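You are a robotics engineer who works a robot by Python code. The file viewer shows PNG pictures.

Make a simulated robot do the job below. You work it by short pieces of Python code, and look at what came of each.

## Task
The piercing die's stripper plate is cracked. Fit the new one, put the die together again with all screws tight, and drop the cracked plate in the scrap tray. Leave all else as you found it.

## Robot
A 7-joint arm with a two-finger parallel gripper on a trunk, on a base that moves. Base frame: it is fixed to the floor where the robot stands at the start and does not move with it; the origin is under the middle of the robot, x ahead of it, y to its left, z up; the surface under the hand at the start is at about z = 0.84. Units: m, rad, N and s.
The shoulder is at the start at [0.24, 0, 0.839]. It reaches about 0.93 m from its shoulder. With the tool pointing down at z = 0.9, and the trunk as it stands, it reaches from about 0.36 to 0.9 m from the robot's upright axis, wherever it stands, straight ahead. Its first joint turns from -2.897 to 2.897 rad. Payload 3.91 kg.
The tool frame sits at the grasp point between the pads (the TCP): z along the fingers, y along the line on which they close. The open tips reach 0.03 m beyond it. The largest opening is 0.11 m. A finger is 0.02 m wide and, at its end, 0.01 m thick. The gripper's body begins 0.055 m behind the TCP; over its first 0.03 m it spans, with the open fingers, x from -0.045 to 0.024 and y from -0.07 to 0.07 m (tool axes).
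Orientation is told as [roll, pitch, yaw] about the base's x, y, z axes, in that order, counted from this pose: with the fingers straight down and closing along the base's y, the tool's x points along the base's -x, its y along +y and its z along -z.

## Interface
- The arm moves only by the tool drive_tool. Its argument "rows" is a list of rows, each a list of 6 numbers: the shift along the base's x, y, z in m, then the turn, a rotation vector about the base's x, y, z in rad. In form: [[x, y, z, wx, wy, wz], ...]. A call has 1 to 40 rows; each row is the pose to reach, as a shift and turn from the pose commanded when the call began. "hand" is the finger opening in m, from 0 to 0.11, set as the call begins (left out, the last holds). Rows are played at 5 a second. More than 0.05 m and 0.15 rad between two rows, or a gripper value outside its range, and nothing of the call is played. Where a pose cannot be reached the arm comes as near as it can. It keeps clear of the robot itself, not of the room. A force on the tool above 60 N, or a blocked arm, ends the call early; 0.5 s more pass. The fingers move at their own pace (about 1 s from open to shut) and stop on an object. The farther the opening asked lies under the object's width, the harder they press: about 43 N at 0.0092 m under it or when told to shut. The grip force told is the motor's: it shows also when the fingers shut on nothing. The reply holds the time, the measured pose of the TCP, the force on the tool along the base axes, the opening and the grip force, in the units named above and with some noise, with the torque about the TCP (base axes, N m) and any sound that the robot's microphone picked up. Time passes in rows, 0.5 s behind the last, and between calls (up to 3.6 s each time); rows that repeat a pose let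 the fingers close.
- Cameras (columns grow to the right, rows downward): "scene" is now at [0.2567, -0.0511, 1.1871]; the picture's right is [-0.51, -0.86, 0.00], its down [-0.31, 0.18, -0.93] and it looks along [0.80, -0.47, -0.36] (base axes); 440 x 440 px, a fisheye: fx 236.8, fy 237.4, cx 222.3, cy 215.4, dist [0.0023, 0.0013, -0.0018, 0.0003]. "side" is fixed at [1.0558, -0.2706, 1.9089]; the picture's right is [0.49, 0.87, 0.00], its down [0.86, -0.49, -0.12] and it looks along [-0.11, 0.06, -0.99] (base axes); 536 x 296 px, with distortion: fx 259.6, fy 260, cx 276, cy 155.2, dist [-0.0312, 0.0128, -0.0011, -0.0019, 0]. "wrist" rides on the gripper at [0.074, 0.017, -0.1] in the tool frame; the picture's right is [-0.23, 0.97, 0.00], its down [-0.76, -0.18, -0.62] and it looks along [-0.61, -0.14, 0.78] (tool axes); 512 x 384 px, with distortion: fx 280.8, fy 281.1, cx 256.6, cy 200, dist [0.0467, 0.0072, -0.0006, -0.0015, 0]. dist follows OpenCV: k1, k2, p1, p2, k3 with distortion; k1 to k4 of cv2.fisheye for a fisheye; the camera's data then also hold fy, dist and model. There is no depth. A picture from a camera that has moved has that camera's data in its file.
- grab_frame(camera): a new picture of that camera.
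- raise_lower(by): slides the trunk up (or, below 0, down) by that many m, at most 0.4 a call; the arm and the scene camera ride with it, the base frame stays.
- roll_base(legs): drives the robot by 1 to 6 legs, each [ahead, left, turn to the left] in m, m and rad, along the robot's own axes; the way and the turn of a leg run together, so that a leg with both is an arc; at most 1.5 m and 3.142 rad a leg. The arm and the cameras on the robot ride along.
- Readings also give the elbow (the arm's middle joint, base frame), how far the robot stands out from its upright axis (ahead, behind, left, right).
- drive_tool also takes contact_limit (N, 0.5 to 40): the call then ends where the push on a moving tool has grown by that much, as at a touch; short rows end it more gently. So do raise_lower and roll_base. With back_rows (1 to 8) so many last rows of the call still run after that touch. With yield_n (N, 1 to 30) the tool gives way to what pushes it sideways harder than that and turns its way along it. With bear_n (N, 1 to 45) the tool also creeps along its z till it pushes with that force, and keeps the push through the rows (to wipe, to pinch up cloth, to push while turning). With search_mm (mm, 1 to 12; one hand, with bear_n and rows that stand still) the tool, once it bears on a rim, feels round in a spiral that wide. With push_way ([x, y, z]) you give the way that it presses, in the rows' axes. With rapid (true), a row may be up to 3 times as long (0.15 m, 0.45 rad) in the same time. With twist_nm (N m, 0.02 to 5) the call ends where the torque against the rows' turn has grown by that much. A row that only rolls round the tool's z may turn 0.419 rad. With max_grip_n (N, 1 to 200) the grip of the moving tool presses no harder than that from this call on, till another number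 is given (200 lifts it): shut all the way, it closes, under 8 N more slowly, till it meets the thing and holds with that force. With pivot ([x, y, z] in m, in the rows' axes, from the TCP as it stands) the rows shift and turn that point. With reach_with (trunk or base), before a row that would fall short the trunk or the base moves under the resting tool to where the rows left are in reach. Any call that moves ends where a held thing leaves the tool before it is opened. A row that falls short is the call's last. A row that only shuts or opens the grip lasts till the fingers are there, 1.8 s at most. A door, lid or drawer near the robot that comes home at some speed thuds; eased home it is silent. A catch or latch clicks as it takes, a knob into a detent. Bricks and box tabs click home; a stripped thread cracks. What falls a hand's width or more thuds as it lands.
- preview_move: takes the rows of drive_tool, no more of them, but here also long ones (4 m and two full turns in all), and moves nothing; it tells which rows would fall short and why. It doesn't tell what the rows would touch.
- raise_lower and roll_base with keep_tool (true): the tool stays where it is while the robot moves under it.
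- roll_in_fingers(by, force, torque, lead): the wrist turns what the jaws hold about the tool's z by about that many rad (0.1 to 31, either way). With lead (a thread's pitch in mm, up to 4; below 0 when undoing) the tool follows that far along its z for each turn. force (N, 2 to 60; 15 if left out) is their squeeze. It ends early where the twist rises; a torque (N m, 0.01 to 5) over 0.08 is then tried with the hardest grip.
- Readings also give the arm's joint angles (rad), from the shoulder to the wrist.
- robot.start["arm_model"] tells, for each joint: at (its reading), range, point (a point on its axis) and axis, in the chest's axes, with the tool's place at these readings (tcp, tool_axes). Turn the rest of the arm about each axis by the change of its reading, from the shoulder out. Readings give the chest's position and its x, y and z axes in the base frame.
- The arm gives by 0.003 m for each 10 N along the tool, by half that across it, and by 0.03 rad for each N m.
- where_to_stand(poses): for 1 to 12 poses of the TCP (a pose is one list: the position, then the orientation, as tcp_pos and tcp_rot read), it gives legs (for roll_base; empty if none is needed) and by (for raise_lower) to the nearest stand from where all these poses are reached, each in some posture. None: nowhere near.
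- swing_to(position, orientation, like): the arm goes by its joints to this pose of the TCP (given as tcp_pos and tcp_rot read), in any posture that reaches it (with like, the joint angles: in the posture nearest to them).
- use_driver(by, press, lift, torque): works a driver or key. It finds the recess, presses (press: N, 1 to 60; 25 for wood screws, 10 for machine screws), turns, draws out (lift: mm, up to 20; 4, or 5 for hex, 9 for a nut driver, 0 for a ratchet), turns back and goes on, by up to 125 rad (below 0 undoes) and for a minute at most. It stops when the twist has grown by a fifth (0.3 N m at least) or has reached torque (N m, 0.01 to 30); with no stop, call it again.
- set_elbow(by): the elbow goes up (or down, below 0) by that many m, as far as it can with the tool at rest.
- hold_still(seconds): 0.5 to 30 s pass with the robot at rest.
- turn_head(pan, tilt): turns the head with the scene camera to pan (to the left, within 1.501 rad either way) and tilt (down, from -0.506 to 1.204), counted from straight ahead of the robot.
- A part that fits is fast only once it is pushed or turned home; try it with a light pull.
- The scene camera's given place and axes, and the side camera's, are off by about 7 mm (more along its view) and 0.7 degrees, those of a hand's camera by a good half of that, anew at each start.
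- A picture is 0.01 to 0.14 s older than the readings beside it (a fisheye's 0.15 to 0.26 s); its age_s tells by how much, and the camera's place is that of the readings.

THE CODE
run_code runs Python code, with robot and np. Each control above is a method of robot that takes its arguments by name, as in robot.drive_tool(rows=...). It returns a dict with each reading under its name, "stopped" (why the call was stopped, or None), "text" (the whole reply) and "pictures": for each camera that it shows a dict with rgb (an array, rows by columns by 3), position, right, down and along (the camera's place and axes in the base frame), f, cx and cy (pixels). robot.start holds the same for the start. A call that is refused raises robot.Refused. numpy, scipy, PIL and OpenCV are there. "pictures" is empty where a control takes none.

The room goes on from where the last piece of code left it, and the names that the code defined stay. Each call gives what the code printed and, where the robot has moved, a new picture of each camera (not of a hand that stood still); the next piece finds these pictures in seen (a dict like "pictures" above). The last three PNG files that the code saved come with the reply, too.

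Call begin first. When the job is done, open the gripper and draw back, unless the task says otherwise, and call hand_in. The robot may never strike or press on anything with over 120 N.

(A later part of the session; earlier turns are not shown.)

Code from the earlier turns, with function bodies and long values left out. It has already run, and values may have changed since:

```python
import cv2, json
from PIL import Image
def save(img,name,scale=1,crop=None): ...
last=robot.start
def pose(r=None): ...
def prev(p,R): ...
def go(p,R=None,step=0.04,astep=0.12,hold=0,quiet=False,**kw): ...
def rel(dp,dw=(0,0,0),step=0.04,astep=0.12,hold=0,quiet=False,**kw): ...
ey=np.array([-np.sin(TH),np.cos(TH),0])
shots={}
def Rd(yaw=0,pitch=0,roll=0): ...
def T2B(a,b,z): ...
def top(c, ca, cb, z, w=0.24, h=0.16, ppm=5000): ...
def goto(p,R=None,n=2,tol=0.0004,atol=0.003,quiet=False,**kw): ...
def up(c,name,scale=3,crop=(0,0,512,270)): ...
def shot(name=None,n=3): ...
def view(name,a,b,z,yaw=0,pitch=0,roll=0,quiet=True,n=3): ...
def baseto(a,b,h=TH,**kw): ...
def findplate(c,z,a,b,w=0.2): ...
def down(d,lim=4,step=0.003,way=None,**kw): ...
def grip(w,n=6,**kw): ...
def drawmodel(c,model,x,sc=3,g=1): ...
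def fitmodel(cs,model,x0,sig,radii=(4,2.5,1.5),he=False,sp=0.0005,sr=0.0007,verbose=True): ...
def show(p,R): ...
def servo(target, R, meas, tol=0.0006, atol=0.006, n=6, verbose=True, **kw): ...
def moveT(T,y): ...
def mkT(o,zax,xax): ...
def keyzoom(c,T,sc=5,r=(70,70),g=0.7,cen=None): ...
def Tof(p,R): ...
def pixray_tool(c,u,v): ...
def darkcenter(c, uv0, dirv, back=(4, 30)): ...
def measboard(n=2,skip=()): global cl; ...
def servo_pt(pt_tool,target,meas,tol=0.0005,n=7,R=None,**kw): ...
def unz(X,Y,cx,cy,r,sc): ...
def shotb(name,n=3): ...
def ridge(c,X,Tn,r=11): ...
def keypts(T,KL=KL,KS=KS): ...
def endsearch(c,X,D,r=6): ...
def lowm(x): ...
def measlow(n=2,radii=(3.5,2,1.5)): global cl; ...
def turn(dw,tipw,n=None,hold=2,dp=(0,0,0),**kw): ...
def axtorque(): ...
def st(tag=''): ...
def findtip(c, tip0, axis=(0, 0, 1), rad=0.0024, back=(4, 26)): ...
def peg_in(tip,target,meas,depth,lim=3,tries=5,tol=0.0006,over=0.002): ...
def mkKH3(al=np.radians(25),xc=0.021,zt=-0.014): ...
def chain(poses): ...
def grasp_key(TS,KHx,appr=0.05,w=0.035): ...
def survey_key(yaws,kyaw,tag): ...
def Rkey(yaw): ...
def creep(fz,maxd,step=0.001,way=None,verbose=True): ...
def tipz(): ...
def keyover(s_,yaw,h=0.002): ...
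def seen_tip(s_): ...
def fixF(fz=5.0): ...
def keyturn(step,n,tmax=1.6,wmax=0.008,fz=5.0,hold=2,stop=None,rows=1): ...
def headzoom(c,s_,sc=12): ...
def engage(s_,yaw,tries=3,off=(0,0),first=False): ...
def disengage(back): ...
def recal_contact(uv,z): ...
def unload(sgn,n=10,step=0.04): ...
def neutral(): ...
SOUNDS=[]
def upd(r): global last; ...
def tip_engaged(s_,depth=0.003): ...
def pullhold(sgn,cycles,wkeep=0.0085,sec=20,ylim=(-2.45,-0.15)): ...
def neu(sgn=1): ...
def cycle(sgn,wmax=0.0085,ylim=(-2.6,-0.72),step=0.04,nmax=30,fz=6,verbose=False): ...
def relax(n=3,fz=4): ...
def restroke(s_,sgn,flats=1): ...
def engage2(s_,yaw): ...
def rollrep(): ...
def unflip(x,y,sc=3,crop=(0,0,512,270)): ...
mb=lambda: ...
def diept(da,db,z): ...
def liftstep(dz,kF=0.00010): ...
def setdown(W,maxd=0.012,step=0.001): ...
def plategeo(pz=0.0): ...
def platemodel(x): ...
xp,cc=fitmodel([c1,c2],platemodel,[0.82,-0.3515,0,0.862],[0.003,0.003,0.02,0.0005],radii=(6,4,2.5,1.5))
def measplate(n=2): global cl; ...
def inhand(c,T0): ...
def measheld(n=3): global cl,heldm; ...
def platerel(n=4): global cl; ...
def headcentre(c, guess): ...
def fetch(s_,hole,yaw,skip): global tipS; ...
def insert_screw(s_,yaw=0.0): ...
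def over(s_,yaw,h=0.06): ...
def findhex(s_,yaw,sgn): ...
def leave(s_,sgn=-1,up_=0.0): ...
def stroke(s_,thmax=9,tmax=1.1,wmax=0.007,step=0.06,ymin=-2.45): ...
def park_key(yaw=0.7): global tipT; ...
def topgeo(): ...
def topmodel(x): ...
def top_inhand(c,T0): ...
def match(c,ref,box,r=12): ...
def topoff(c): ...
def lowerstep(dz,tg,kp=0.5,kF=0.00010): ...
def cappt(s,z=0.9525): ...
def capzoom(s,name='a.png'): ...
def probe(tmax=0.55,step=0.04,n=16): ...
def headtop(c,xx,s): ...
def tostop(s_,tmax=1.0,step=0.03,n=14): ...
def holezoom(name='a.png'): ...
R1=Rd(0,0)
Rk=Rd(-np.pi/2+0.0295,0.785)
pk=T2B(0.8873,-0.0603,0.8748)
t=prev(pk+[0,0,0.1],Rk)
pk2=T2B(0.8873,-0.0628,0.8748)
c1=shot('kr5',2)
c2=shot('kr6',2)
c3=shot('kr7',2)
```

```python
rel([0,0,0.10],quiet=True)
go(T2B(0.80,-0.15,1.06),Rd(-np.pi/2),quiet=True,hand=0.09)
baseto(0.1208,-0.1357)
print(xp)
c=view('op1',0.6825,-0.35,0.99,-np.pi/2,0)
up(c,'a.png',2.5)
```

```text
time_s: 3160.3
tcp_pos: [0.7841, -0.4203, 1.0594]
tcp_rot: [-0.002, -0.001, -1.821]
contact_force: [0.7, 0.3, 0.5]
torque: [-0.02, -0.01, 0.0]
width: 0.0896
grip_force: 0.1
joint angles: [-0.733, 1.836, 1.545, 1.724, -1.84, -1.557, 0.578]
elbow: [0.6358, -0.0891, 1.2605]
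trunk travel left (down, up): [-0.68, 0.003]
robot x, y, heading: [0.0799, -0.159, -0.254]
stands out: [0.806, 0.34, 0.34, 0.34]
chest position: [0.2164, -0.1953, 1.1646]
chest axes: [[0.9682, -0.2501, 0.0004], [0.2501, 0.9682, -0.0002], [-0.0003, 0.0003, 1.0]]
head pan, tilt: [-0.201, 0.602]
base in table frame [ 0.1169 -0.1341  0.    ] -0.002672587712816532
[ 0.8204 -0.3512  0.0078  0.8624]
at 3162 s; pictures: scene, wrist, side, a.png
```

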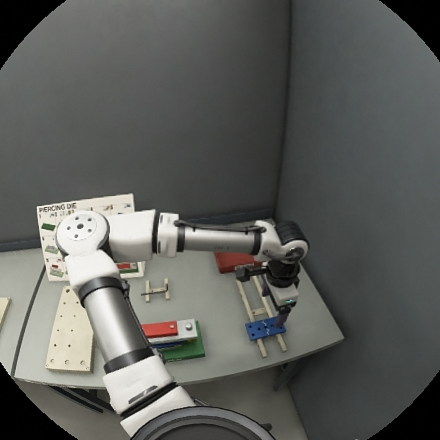

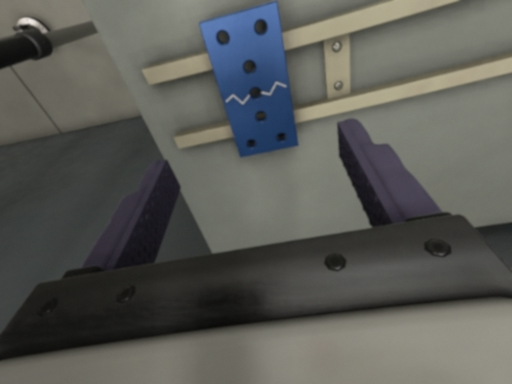

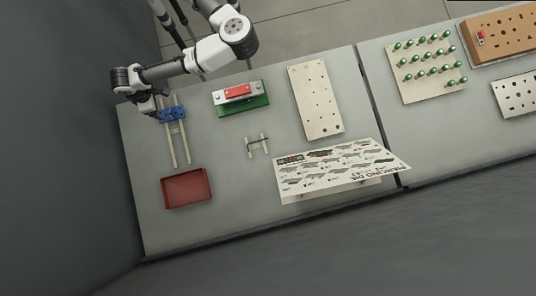

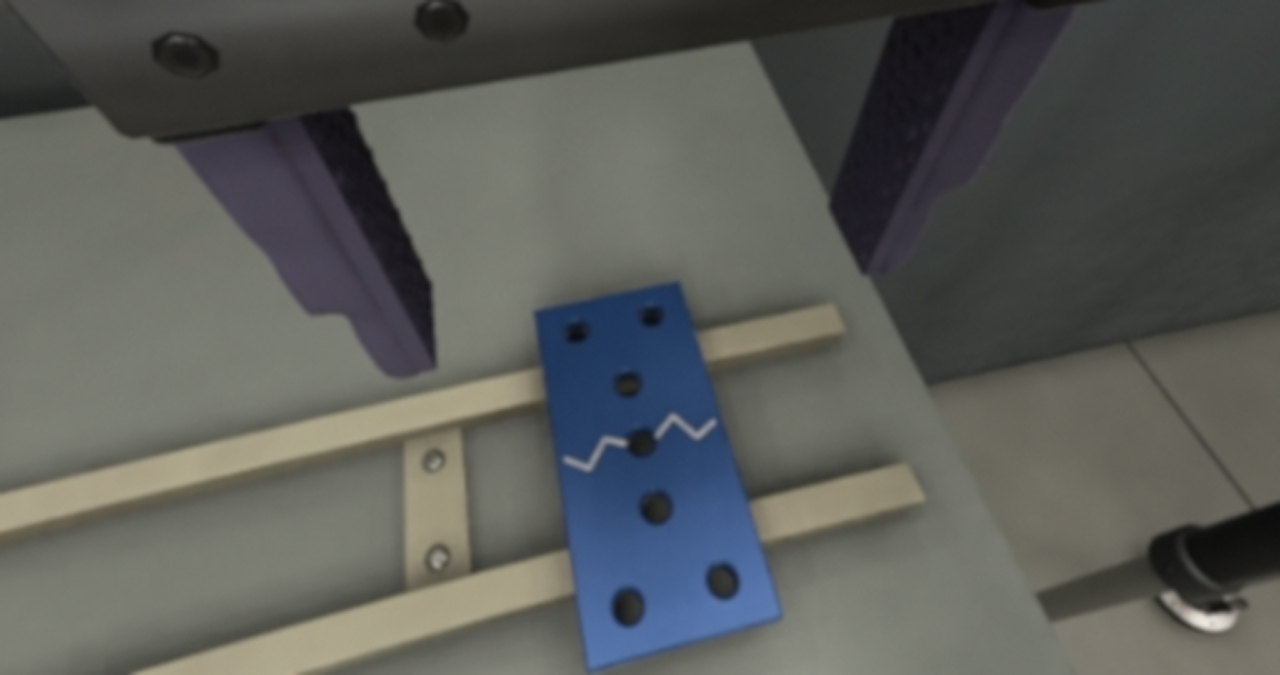

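```python
fp=findplate(c,0.862,0.6825,-0.35);print(fp)
xp=np.array([fp[0][0],fp[0][1],0.0,0.8624])
c2=view('op2',fp[0][0],-0.36,0.95,-np.pi/2,0)
xp,cc=fitmodel([c,c2],platemodel,xp,[0.003,0.003,0.05,0.001],radii=(5,3,1.5))
Image.fromarray(drawmodel(cc[1],platemodel,xp,2.5)).save('a.png')
rel([0,0,0.06],quiet=True)
ct=view('tray_end0',1.0,-0.37,1.02,-np.pi/2,0)
im=top(dict(ct),1.0,-0.3565,0.882,0.25,0.25,3000).copy()
for a_,b_ in [(1.0+sa*0.065,-0.3565+sb*0.09) for sa in (1,-1) for sb in (1,-1)]:
    cv2.drawMarker(im,(int((-0.3565+0.125-b_)*3000),int((1.0+0.125-a_)*3000)),(255,0,255),cv2.MARKER_CROSS,14,1)
Image.fromarray(im).save('b.png')
```

```text
(array([ 0.6821, -0.3494]), 55.49999237060547, 108.99998474121094, 90.0)
fit [ 0.6822 -0.3491 -0.0006  0.8625] n [205, 195] cost/pt 0.300
at 3167 s; pictures: scene, wrist, side, a.png, b.png
```

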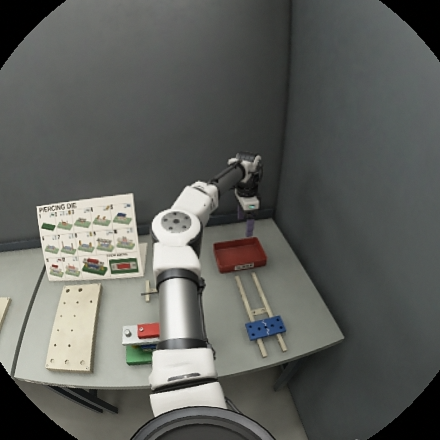

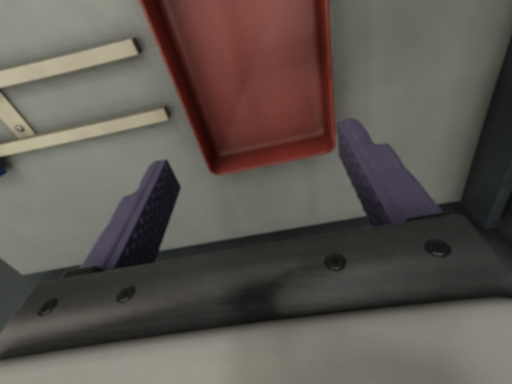

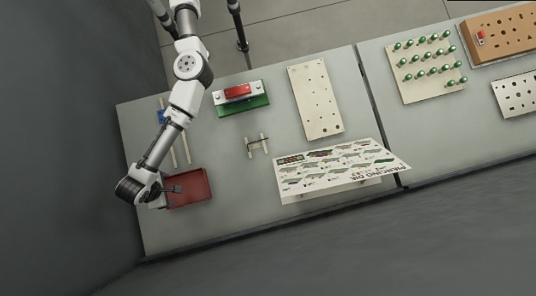

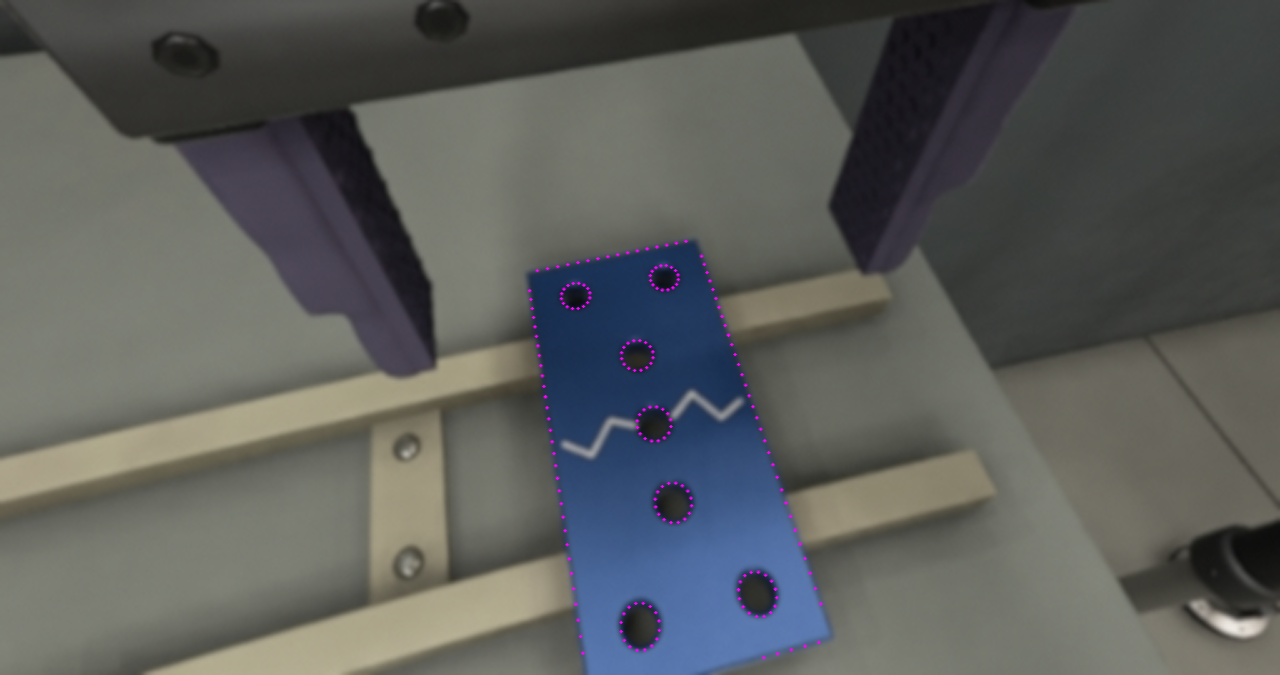

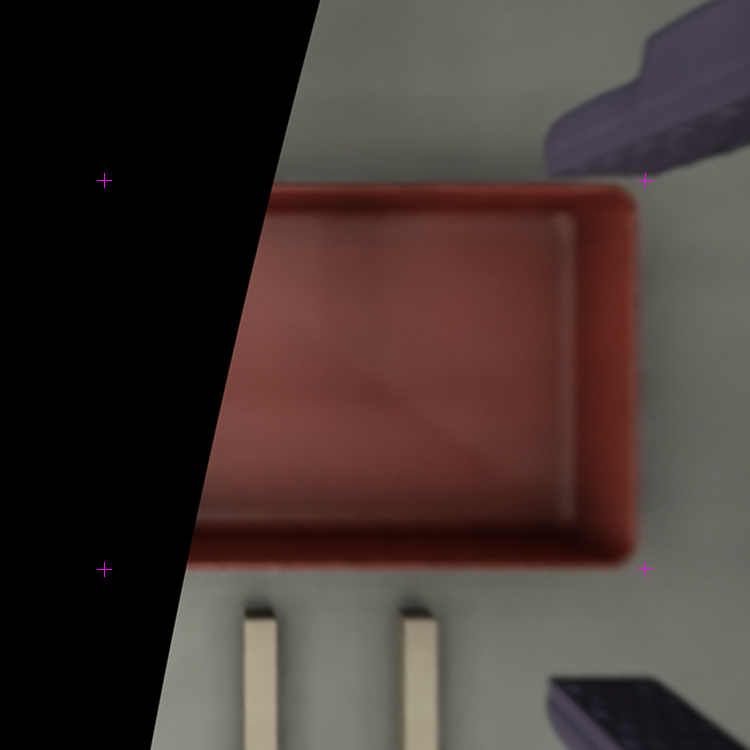

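```python
Rp=Rd(-np.pi/2+xp[2]);pp_=T2B(xp[0],xp[1],xp[3]+0.0215)
go(T2B(xp[0],xp[1],1.0),Rp,quiet=True,hand=0.074)
go(pp_+[0,0,0.025],Rp,step=0.02,hold=2,quiet=True)
servo(pp_+[0,0,0.02],Rp,measplate,tol=0.001,atol=0.01,n=3)
rel([0,0,-0.02],step=0.004,hold=2,contact_limit=4);assert not last['stopped']
grip(0.06,3);grip(0.04,6)
rel([0,0,0.01],step=0.003,hold=3);rel([0,0,0.06],step=0.015,hold=3)
c=shot('op3',2);up(c,'a.png',2)
```

```text
servo err mm [-0.23 -0.57 -4.08] mrad [-3.6 -4.8  9.2]
   servo err mm [-0.22 -0.61  0.96] mrad [-3.  -5.2  9.2]
t 3172.8 abz [ 0.682  -0.3464  0.8824] rpy [-0.005  0.003 -1.581] F [-0.1 -0.2  0.6] T [-0.    0.01  0.04] w 0.0739 g 0.1 stop None
    mean force: [-0.01, -0.28, 0.04]
t 3174.4 abz [ 0.6821 -0.3465  0.8823] rpy [-0.005  0.003 -1.581] F [-0.4 -1.  -0.2] T [-0.01 -0.   -0.01] w 0.0598 g 0.0 stop None
    mean force: [0.06, -0.13, 0.0]
t 3176.2 abz [ 0.6819 -0.3463  0.8824] rpy [-0.005  0.003 -1.583] F [-0.   0.1  1.9] T [ 0.1   0.16 -0.03] w 0.0558 g 43.2 stop None
    mean force: [0.19, -0.03, 0.49]
t 3177.8 abz [ 0.6809 -0.3489  0.894 ] rpy [-0.005  0.003 -1.581] F [ 0.3 -0.7 -4.6] T [ 0.01 -0.02  0.01] w 0.0558 g 43.5 stop None
    mean force: [-0.09, 0.37, -4.17]
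t 3179.3 abz [ 0.6841 -0.3479  0.9538] rpy [-0.005  0.003 -1.581] F [-0.1  0.1 -4. ] T [ 0.03 -0.   -0.03] w 0.0558 g 42.7 stop None
    mean force: [-0.33, 0.32, -3.91]
at 3179 s; pictures: scene, wrist, side, a.png
```

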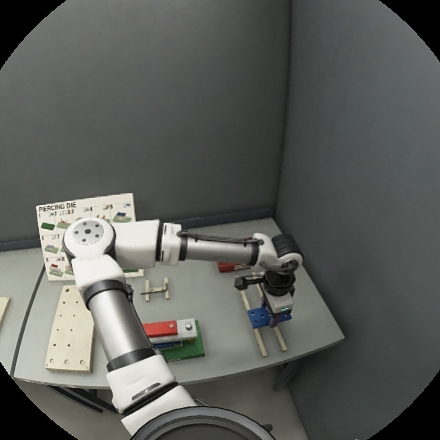

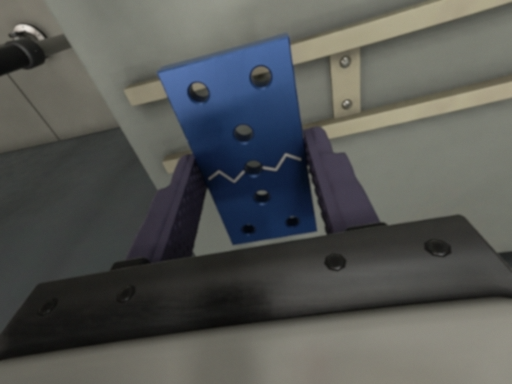

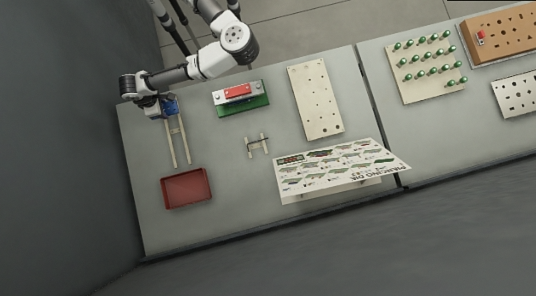

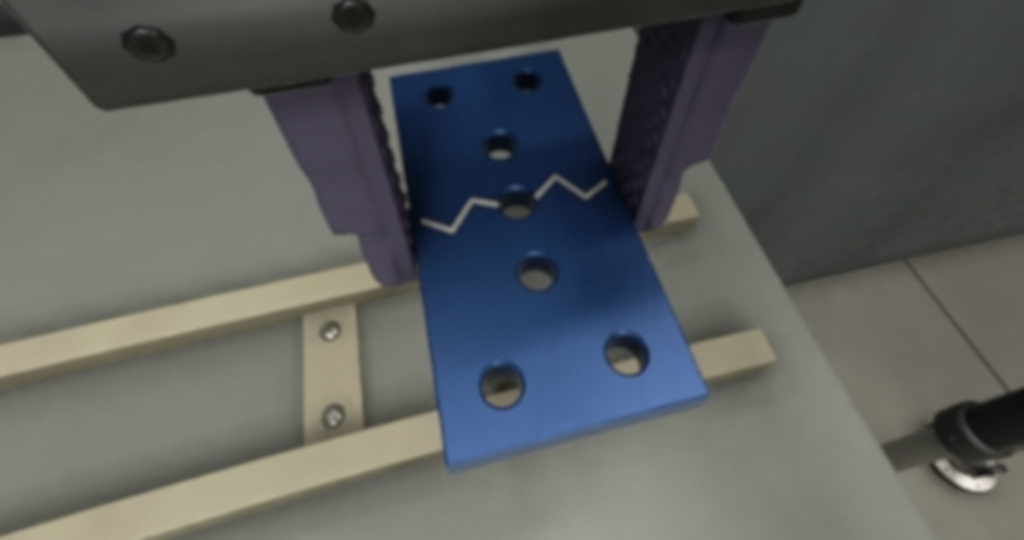

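```python
Rt_=Rd(-np.pi/2);pt_=T2B(0.9995,-0.355,0.955)
t=prev(pt_,Rt_);print(t,prev(pt_-[0,0,0.085],Rt_));assert 'every row' in t
go(pt_,Rt_,step=0.025,hold=2)
goto(T2B(0.9995,-0.355,0.925),Rt_,step=0.01,contact_limit=5)
c1=shot('op4',2)
down(0.04,4,0.004);assert not last['stopped']
down(0.016,5,0.0015);upd(robot.hold_still(seconds=0.6));st()
c2=shot('op5',2)
save(np.vstack([c['rgb'][:270][::-1,::-1] for c in (c1,c2)]).copy(),'a.png',2)
```

```text
every row is in reach every row is in reach
t 3182.5 abz [ 0.9991 -0.3532  0.9538] rpy [-0.003 -0.005 -1.573] F [-0.2 -0.1 -4.4] T [ 0.03 -0.    0.01] w 0.0558 g 43.2 stop None
    mean force: [0.94, -0.08, -4.25]
t 3185.5 abz [ 0.9977 -0.3536  0.925 ] rpy [-0.004 -0.003 -1.573] F [-0.4  0.1 -4.5] T [ 0.02 -0.   -0.04] w 0.0558 g 42.9 stop None
    mean force: [-0.53, -0.13, -4.65]
t 3188.7 abz [ 0.9971 -0.3535  0.8845] rpy [-0.004 -0.003 -1.573] F [ 0.4 -0.2 -4.6] T [-0.05  0.03 -0.02] w 0.0558 g 43.0 stop None
t 3191.2 abz [ 0.9961 -0.3533  0.875 ] rpy [-0.005  0.001 -1.571] F [ 0.3 -0.1 -4.3] T [ 0.03  0.03 -0.02] w 0.0558 g 43.5 stop stopped in row 10: the force on the tool changed by as much as was asked; the commanded pose now lies on the row's line, as far along as the tool got
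 abz [ 0.9963 -0.3533  0.875 ] rpy [-0.005  0.001 -1.571] F [ 0.1 -0.1 -4.3] T [-0.01  0.01 -0.01] Tz -0.00 w 0.0558 g 42.9
at 3192 s; pictures: scene, wrist, side, a.png
```

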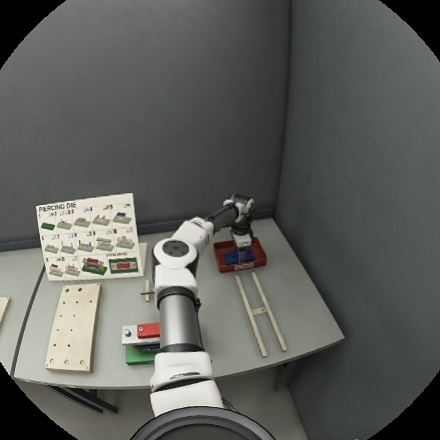

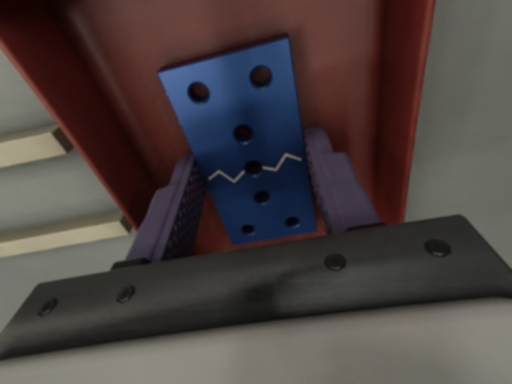

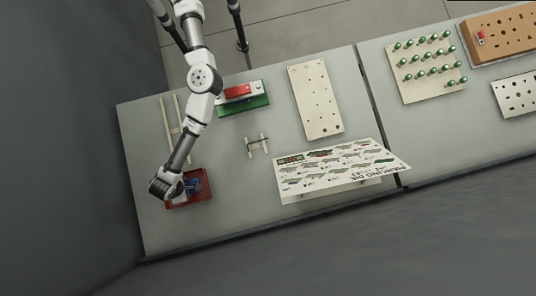

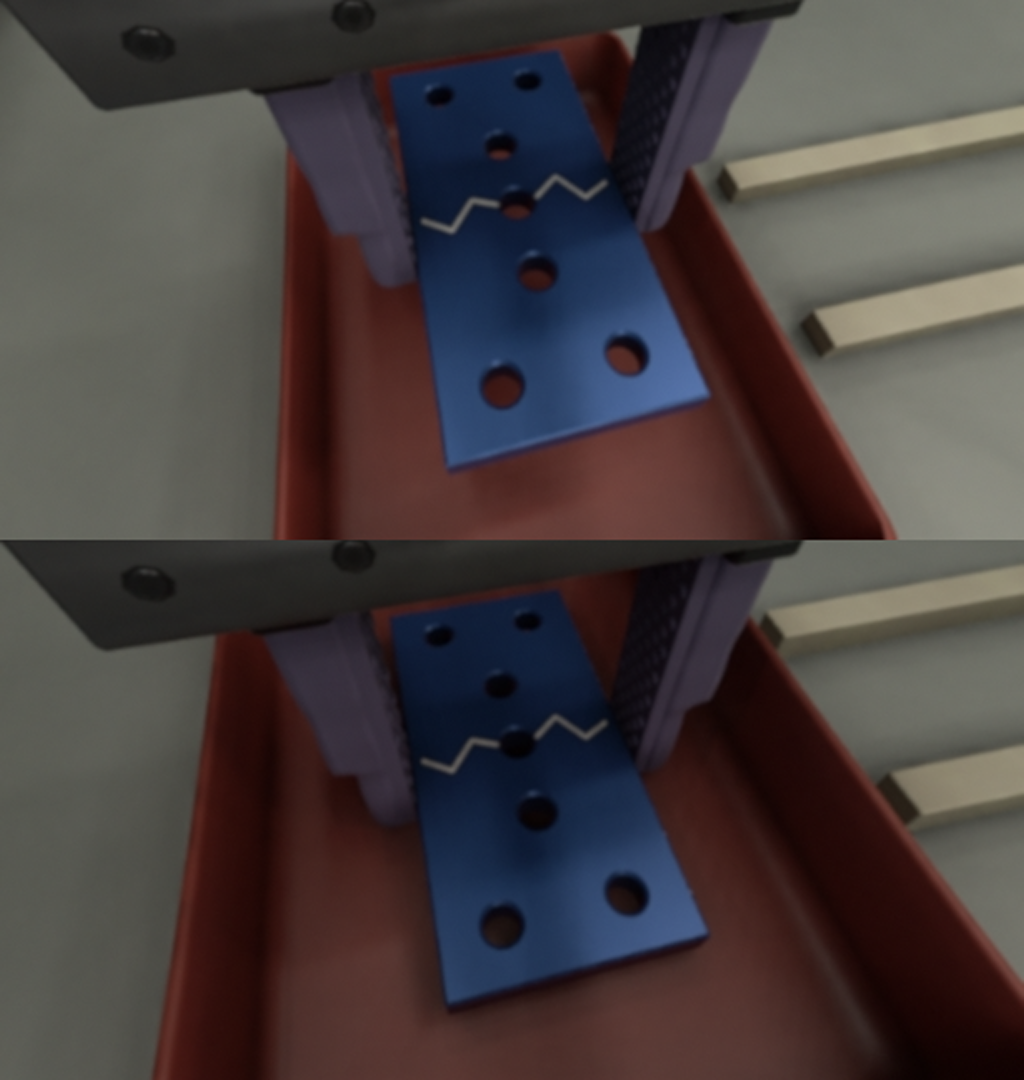

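```python
ok=setdown(4.4,0.005);print(ok)
grip(0.061,4);grip(0.066,3)
rel([0,0,0.05],step=0.008,contact_limit=5);rel([0,0,0.09],hold=2)
c=shot('op6',2);up(c,'a.png',2);print(SOUNDS)
```

```text
[ 0.997  -0.3528  0.8767] [-0.1 -0.2 -2.5] [ 0.14  0.09 -0.04]
    [ 0.9969 -0.3529  0.8763] [ 1.2 -0.8  1.8] [0.27 0.14 0.01]
True
t 3196.7 abz [ 0.9968 -0.3528  0.8762] rpy [-0.005 -0.001 -1.576] F [0.7 0.7 0.5] T [-0.02 -0.   -0.02] w 0.061 g 0.0 stop None
    mean force: [0.12, -0.05, -0.32]
t 3197.8 abz [ 0.9962 -0.3524  0.8749] rpy [ 0.004 -0.002 -1.574] F [-0.1  0.1  0.5] T [-0.03 -0.02 -0.02] w 0.066 g 0.0 stop None
    mean force: [0.13, -0.05, -0.06]
t 3200.3 abz [ 0.9961 -0.3519  0.923 ] rpy [ 0.004  0.    -1.574] F [-0.5  0.5  0.2] T [ 0.02 -0.    0.02] w 0.066 g 0.1 stop None
t 3201.5 abz [ 0.9972 -0.3532  1.0124] rpy [ 0.004 -0.002 -1.574] F [-0.9  0.7  0.3] T [ 0.03 -0.01  0.  ] w 0.066 g 0.0 stop None
    mean force: [-0.29, 0.44, 0.31]
[]
at 3201 s; pictures: scene, wrist, side, a.png
```

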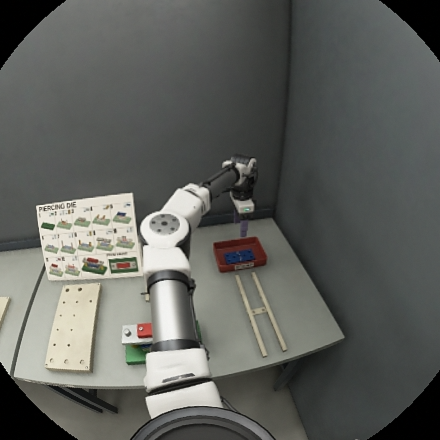

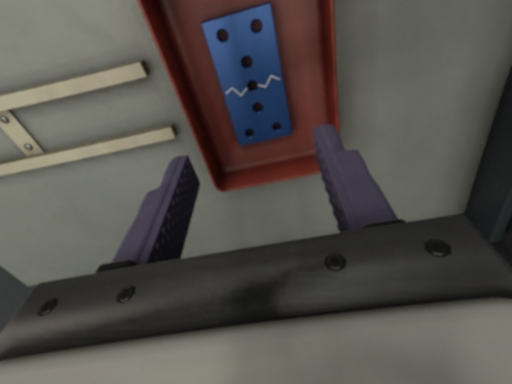

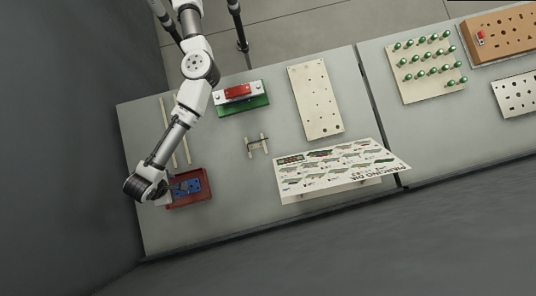

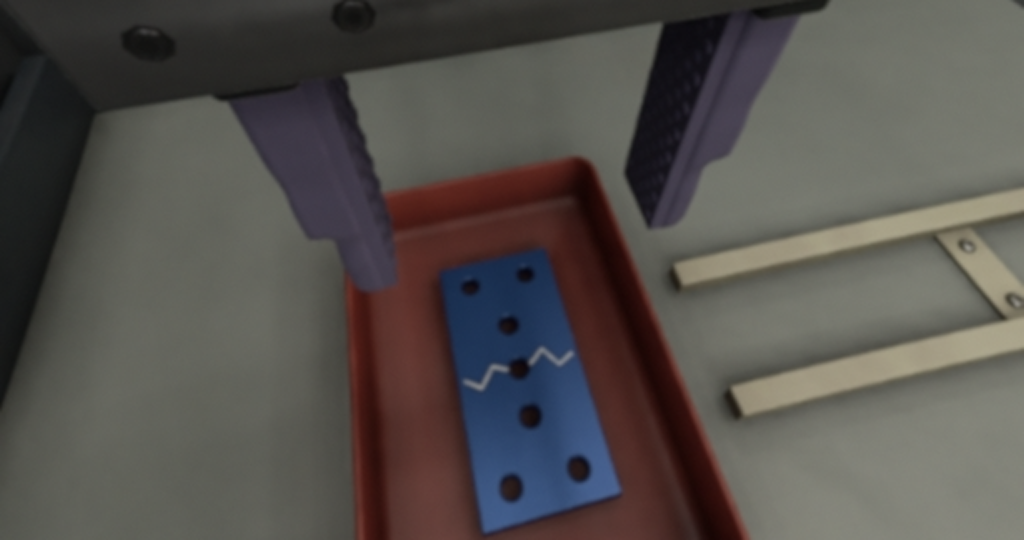

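```python
go(T2B(0.80,-0.2,1.08),Rd(-0.6),quiet=True,hand=0.11)
c=view('final_die',0.691,-0.046,1.042,0,0)
save(np.vstack([shots['die0']['rgb'][:270][::-1,::-1],c['rgb'][:270][::-1,::-1]]).copy(),'b.png',2)
go(T2B(0.70,-0.03,1.10),Rd(0),quiet=True)
baseto(0.0,-0.05)
s0=robot.start['pictures']['side']['rgb'];s1=robot.grab_frame(camera='side')['pictures']['side']['rgb']
save(np.vstack([s0[:270,90:],s1[:270,90:]]).copy(),'a.png',2.6)
```

```text
time_s: 3207.8
tcp_pos: [0.5775, -0.0927, 1.0995]
tcp_rot: [0.003, 0.001, -0.252]
contact_force: [0.1, -0.2, 0.2]
torque: [-0.02, 0.04, 0.01]
width: 0.1097
grip_force: 0.1
joint angles: [-1.484, 1.873, 1.292, 2.217, -1.976, -1.604, -0.785]
elbow: [0.3675, 0.2005, 1.2836]
trunk travel left (down, up): [-0.678, 0.005]
robot x, y, heading: [-0.0073, -0.0493, -0.255]
stands out: [0.632, 0.34, 0.413, 0.34]
chest position: [0.1243, -0.0849, 1.1628]
chest axes: [[0.9677, -0.2522, 0.0003], [0.2522, 0.9677, -0.0004], [-0.0002, 0.0005, 1.0]]
head pan, tilt: [-0.201, 0.602]
base in table frame [ 0.0052 -0.0496  0.    ] -0.003672587712816533
at 3208 s; pictures: scene, wrist, side, b.png, a.png
```

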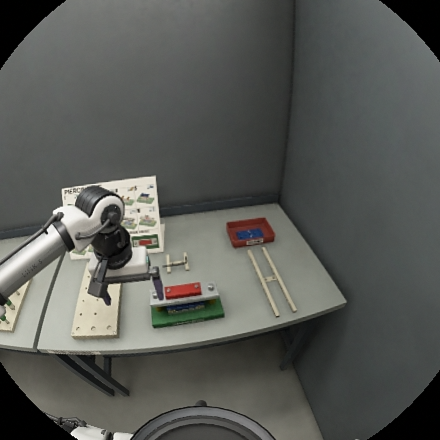

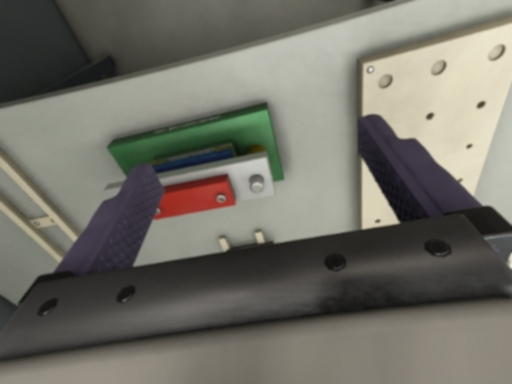

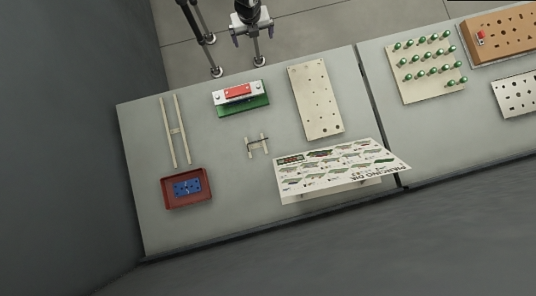

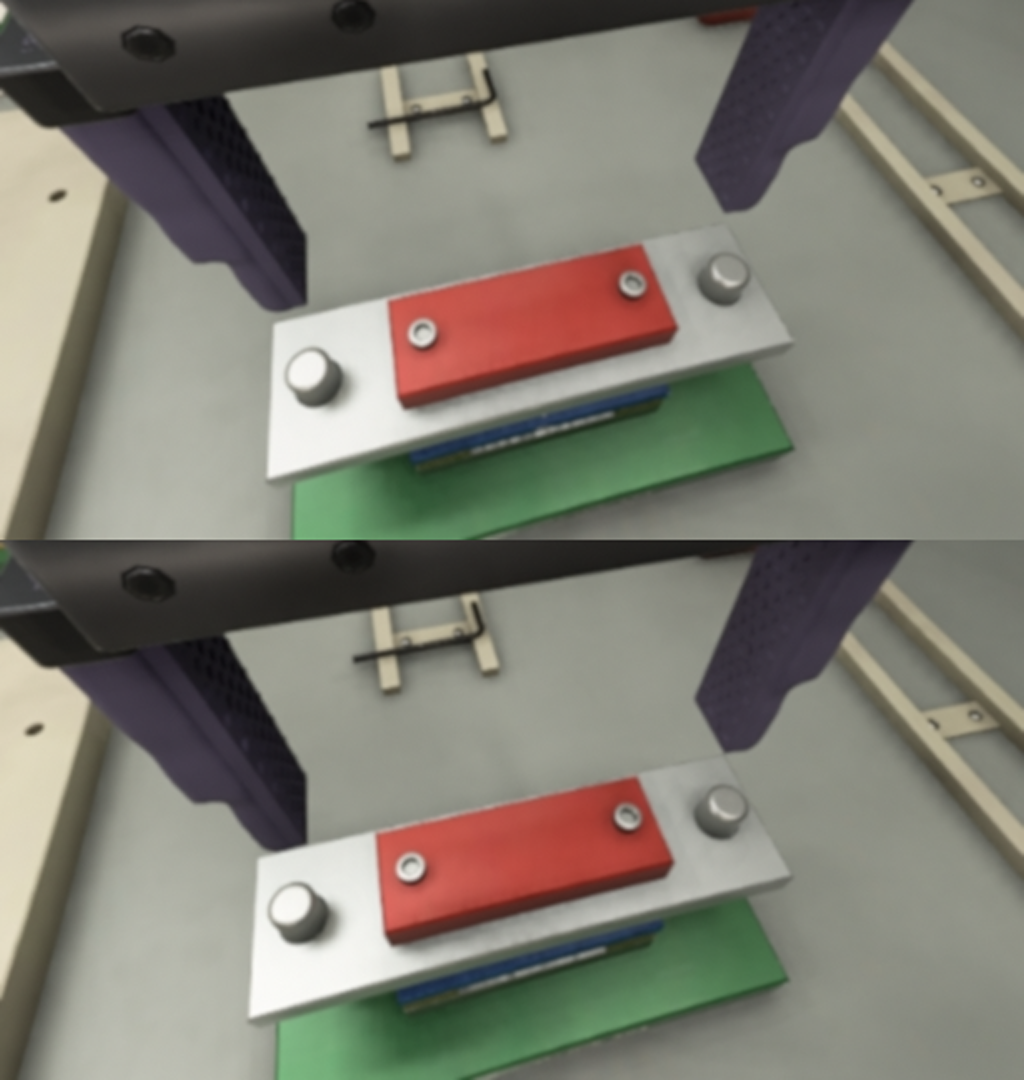

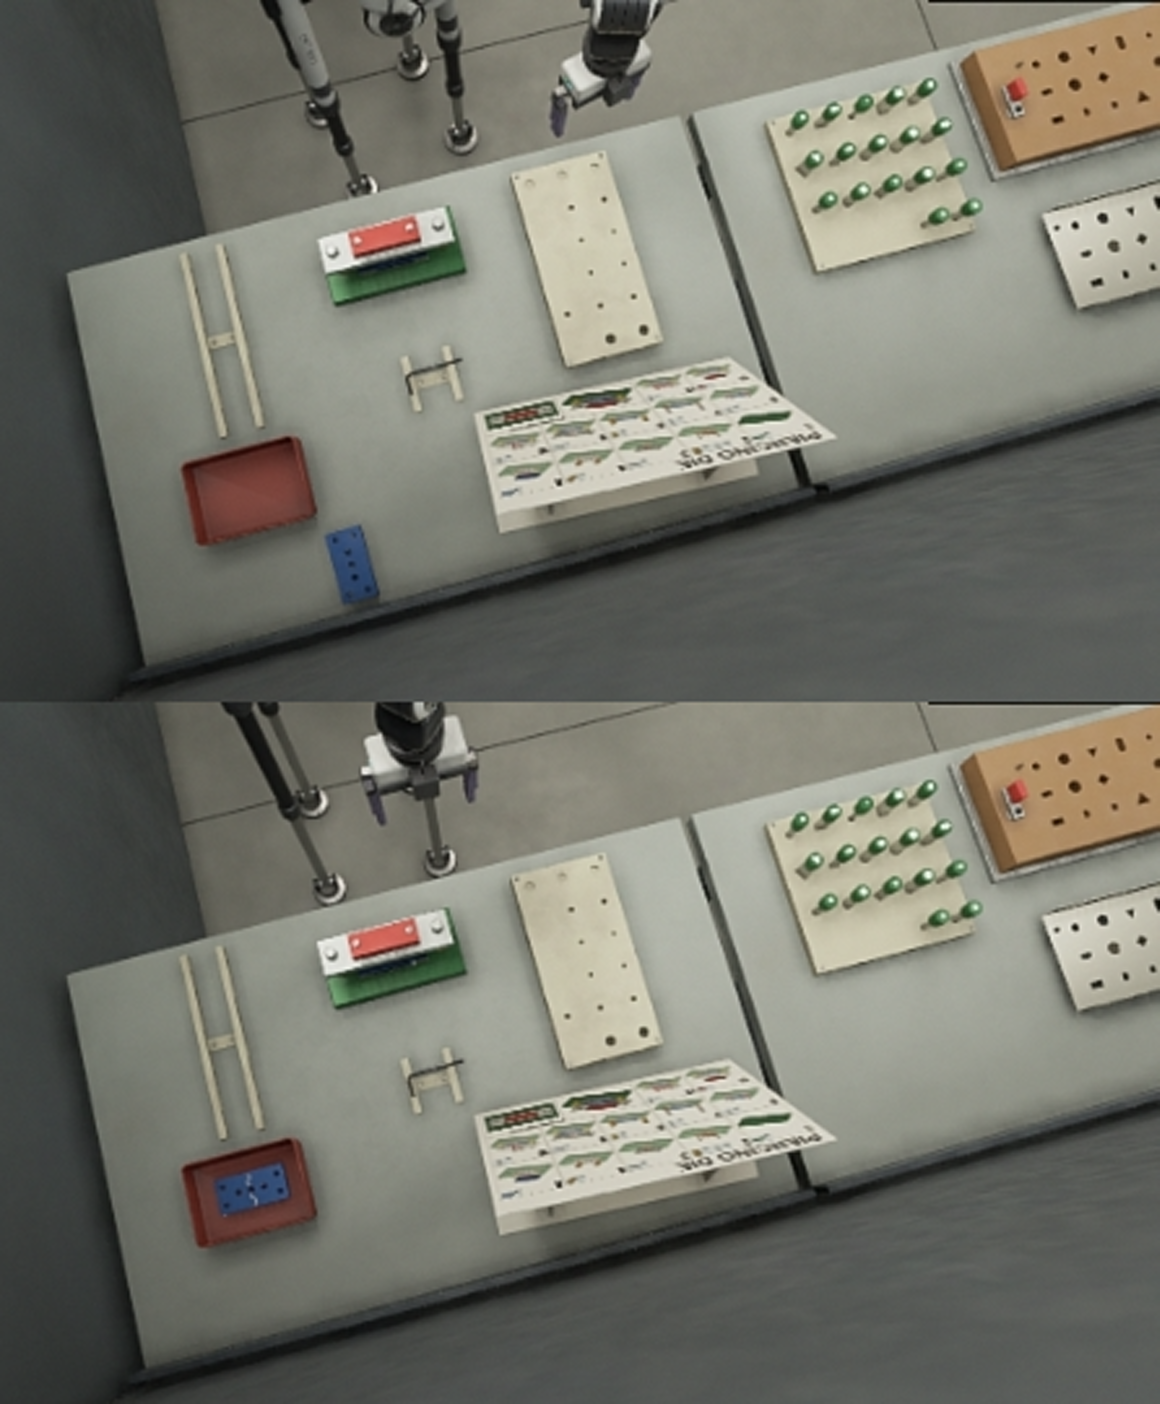

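Request:
hand_in()

```text
Handed in.
```

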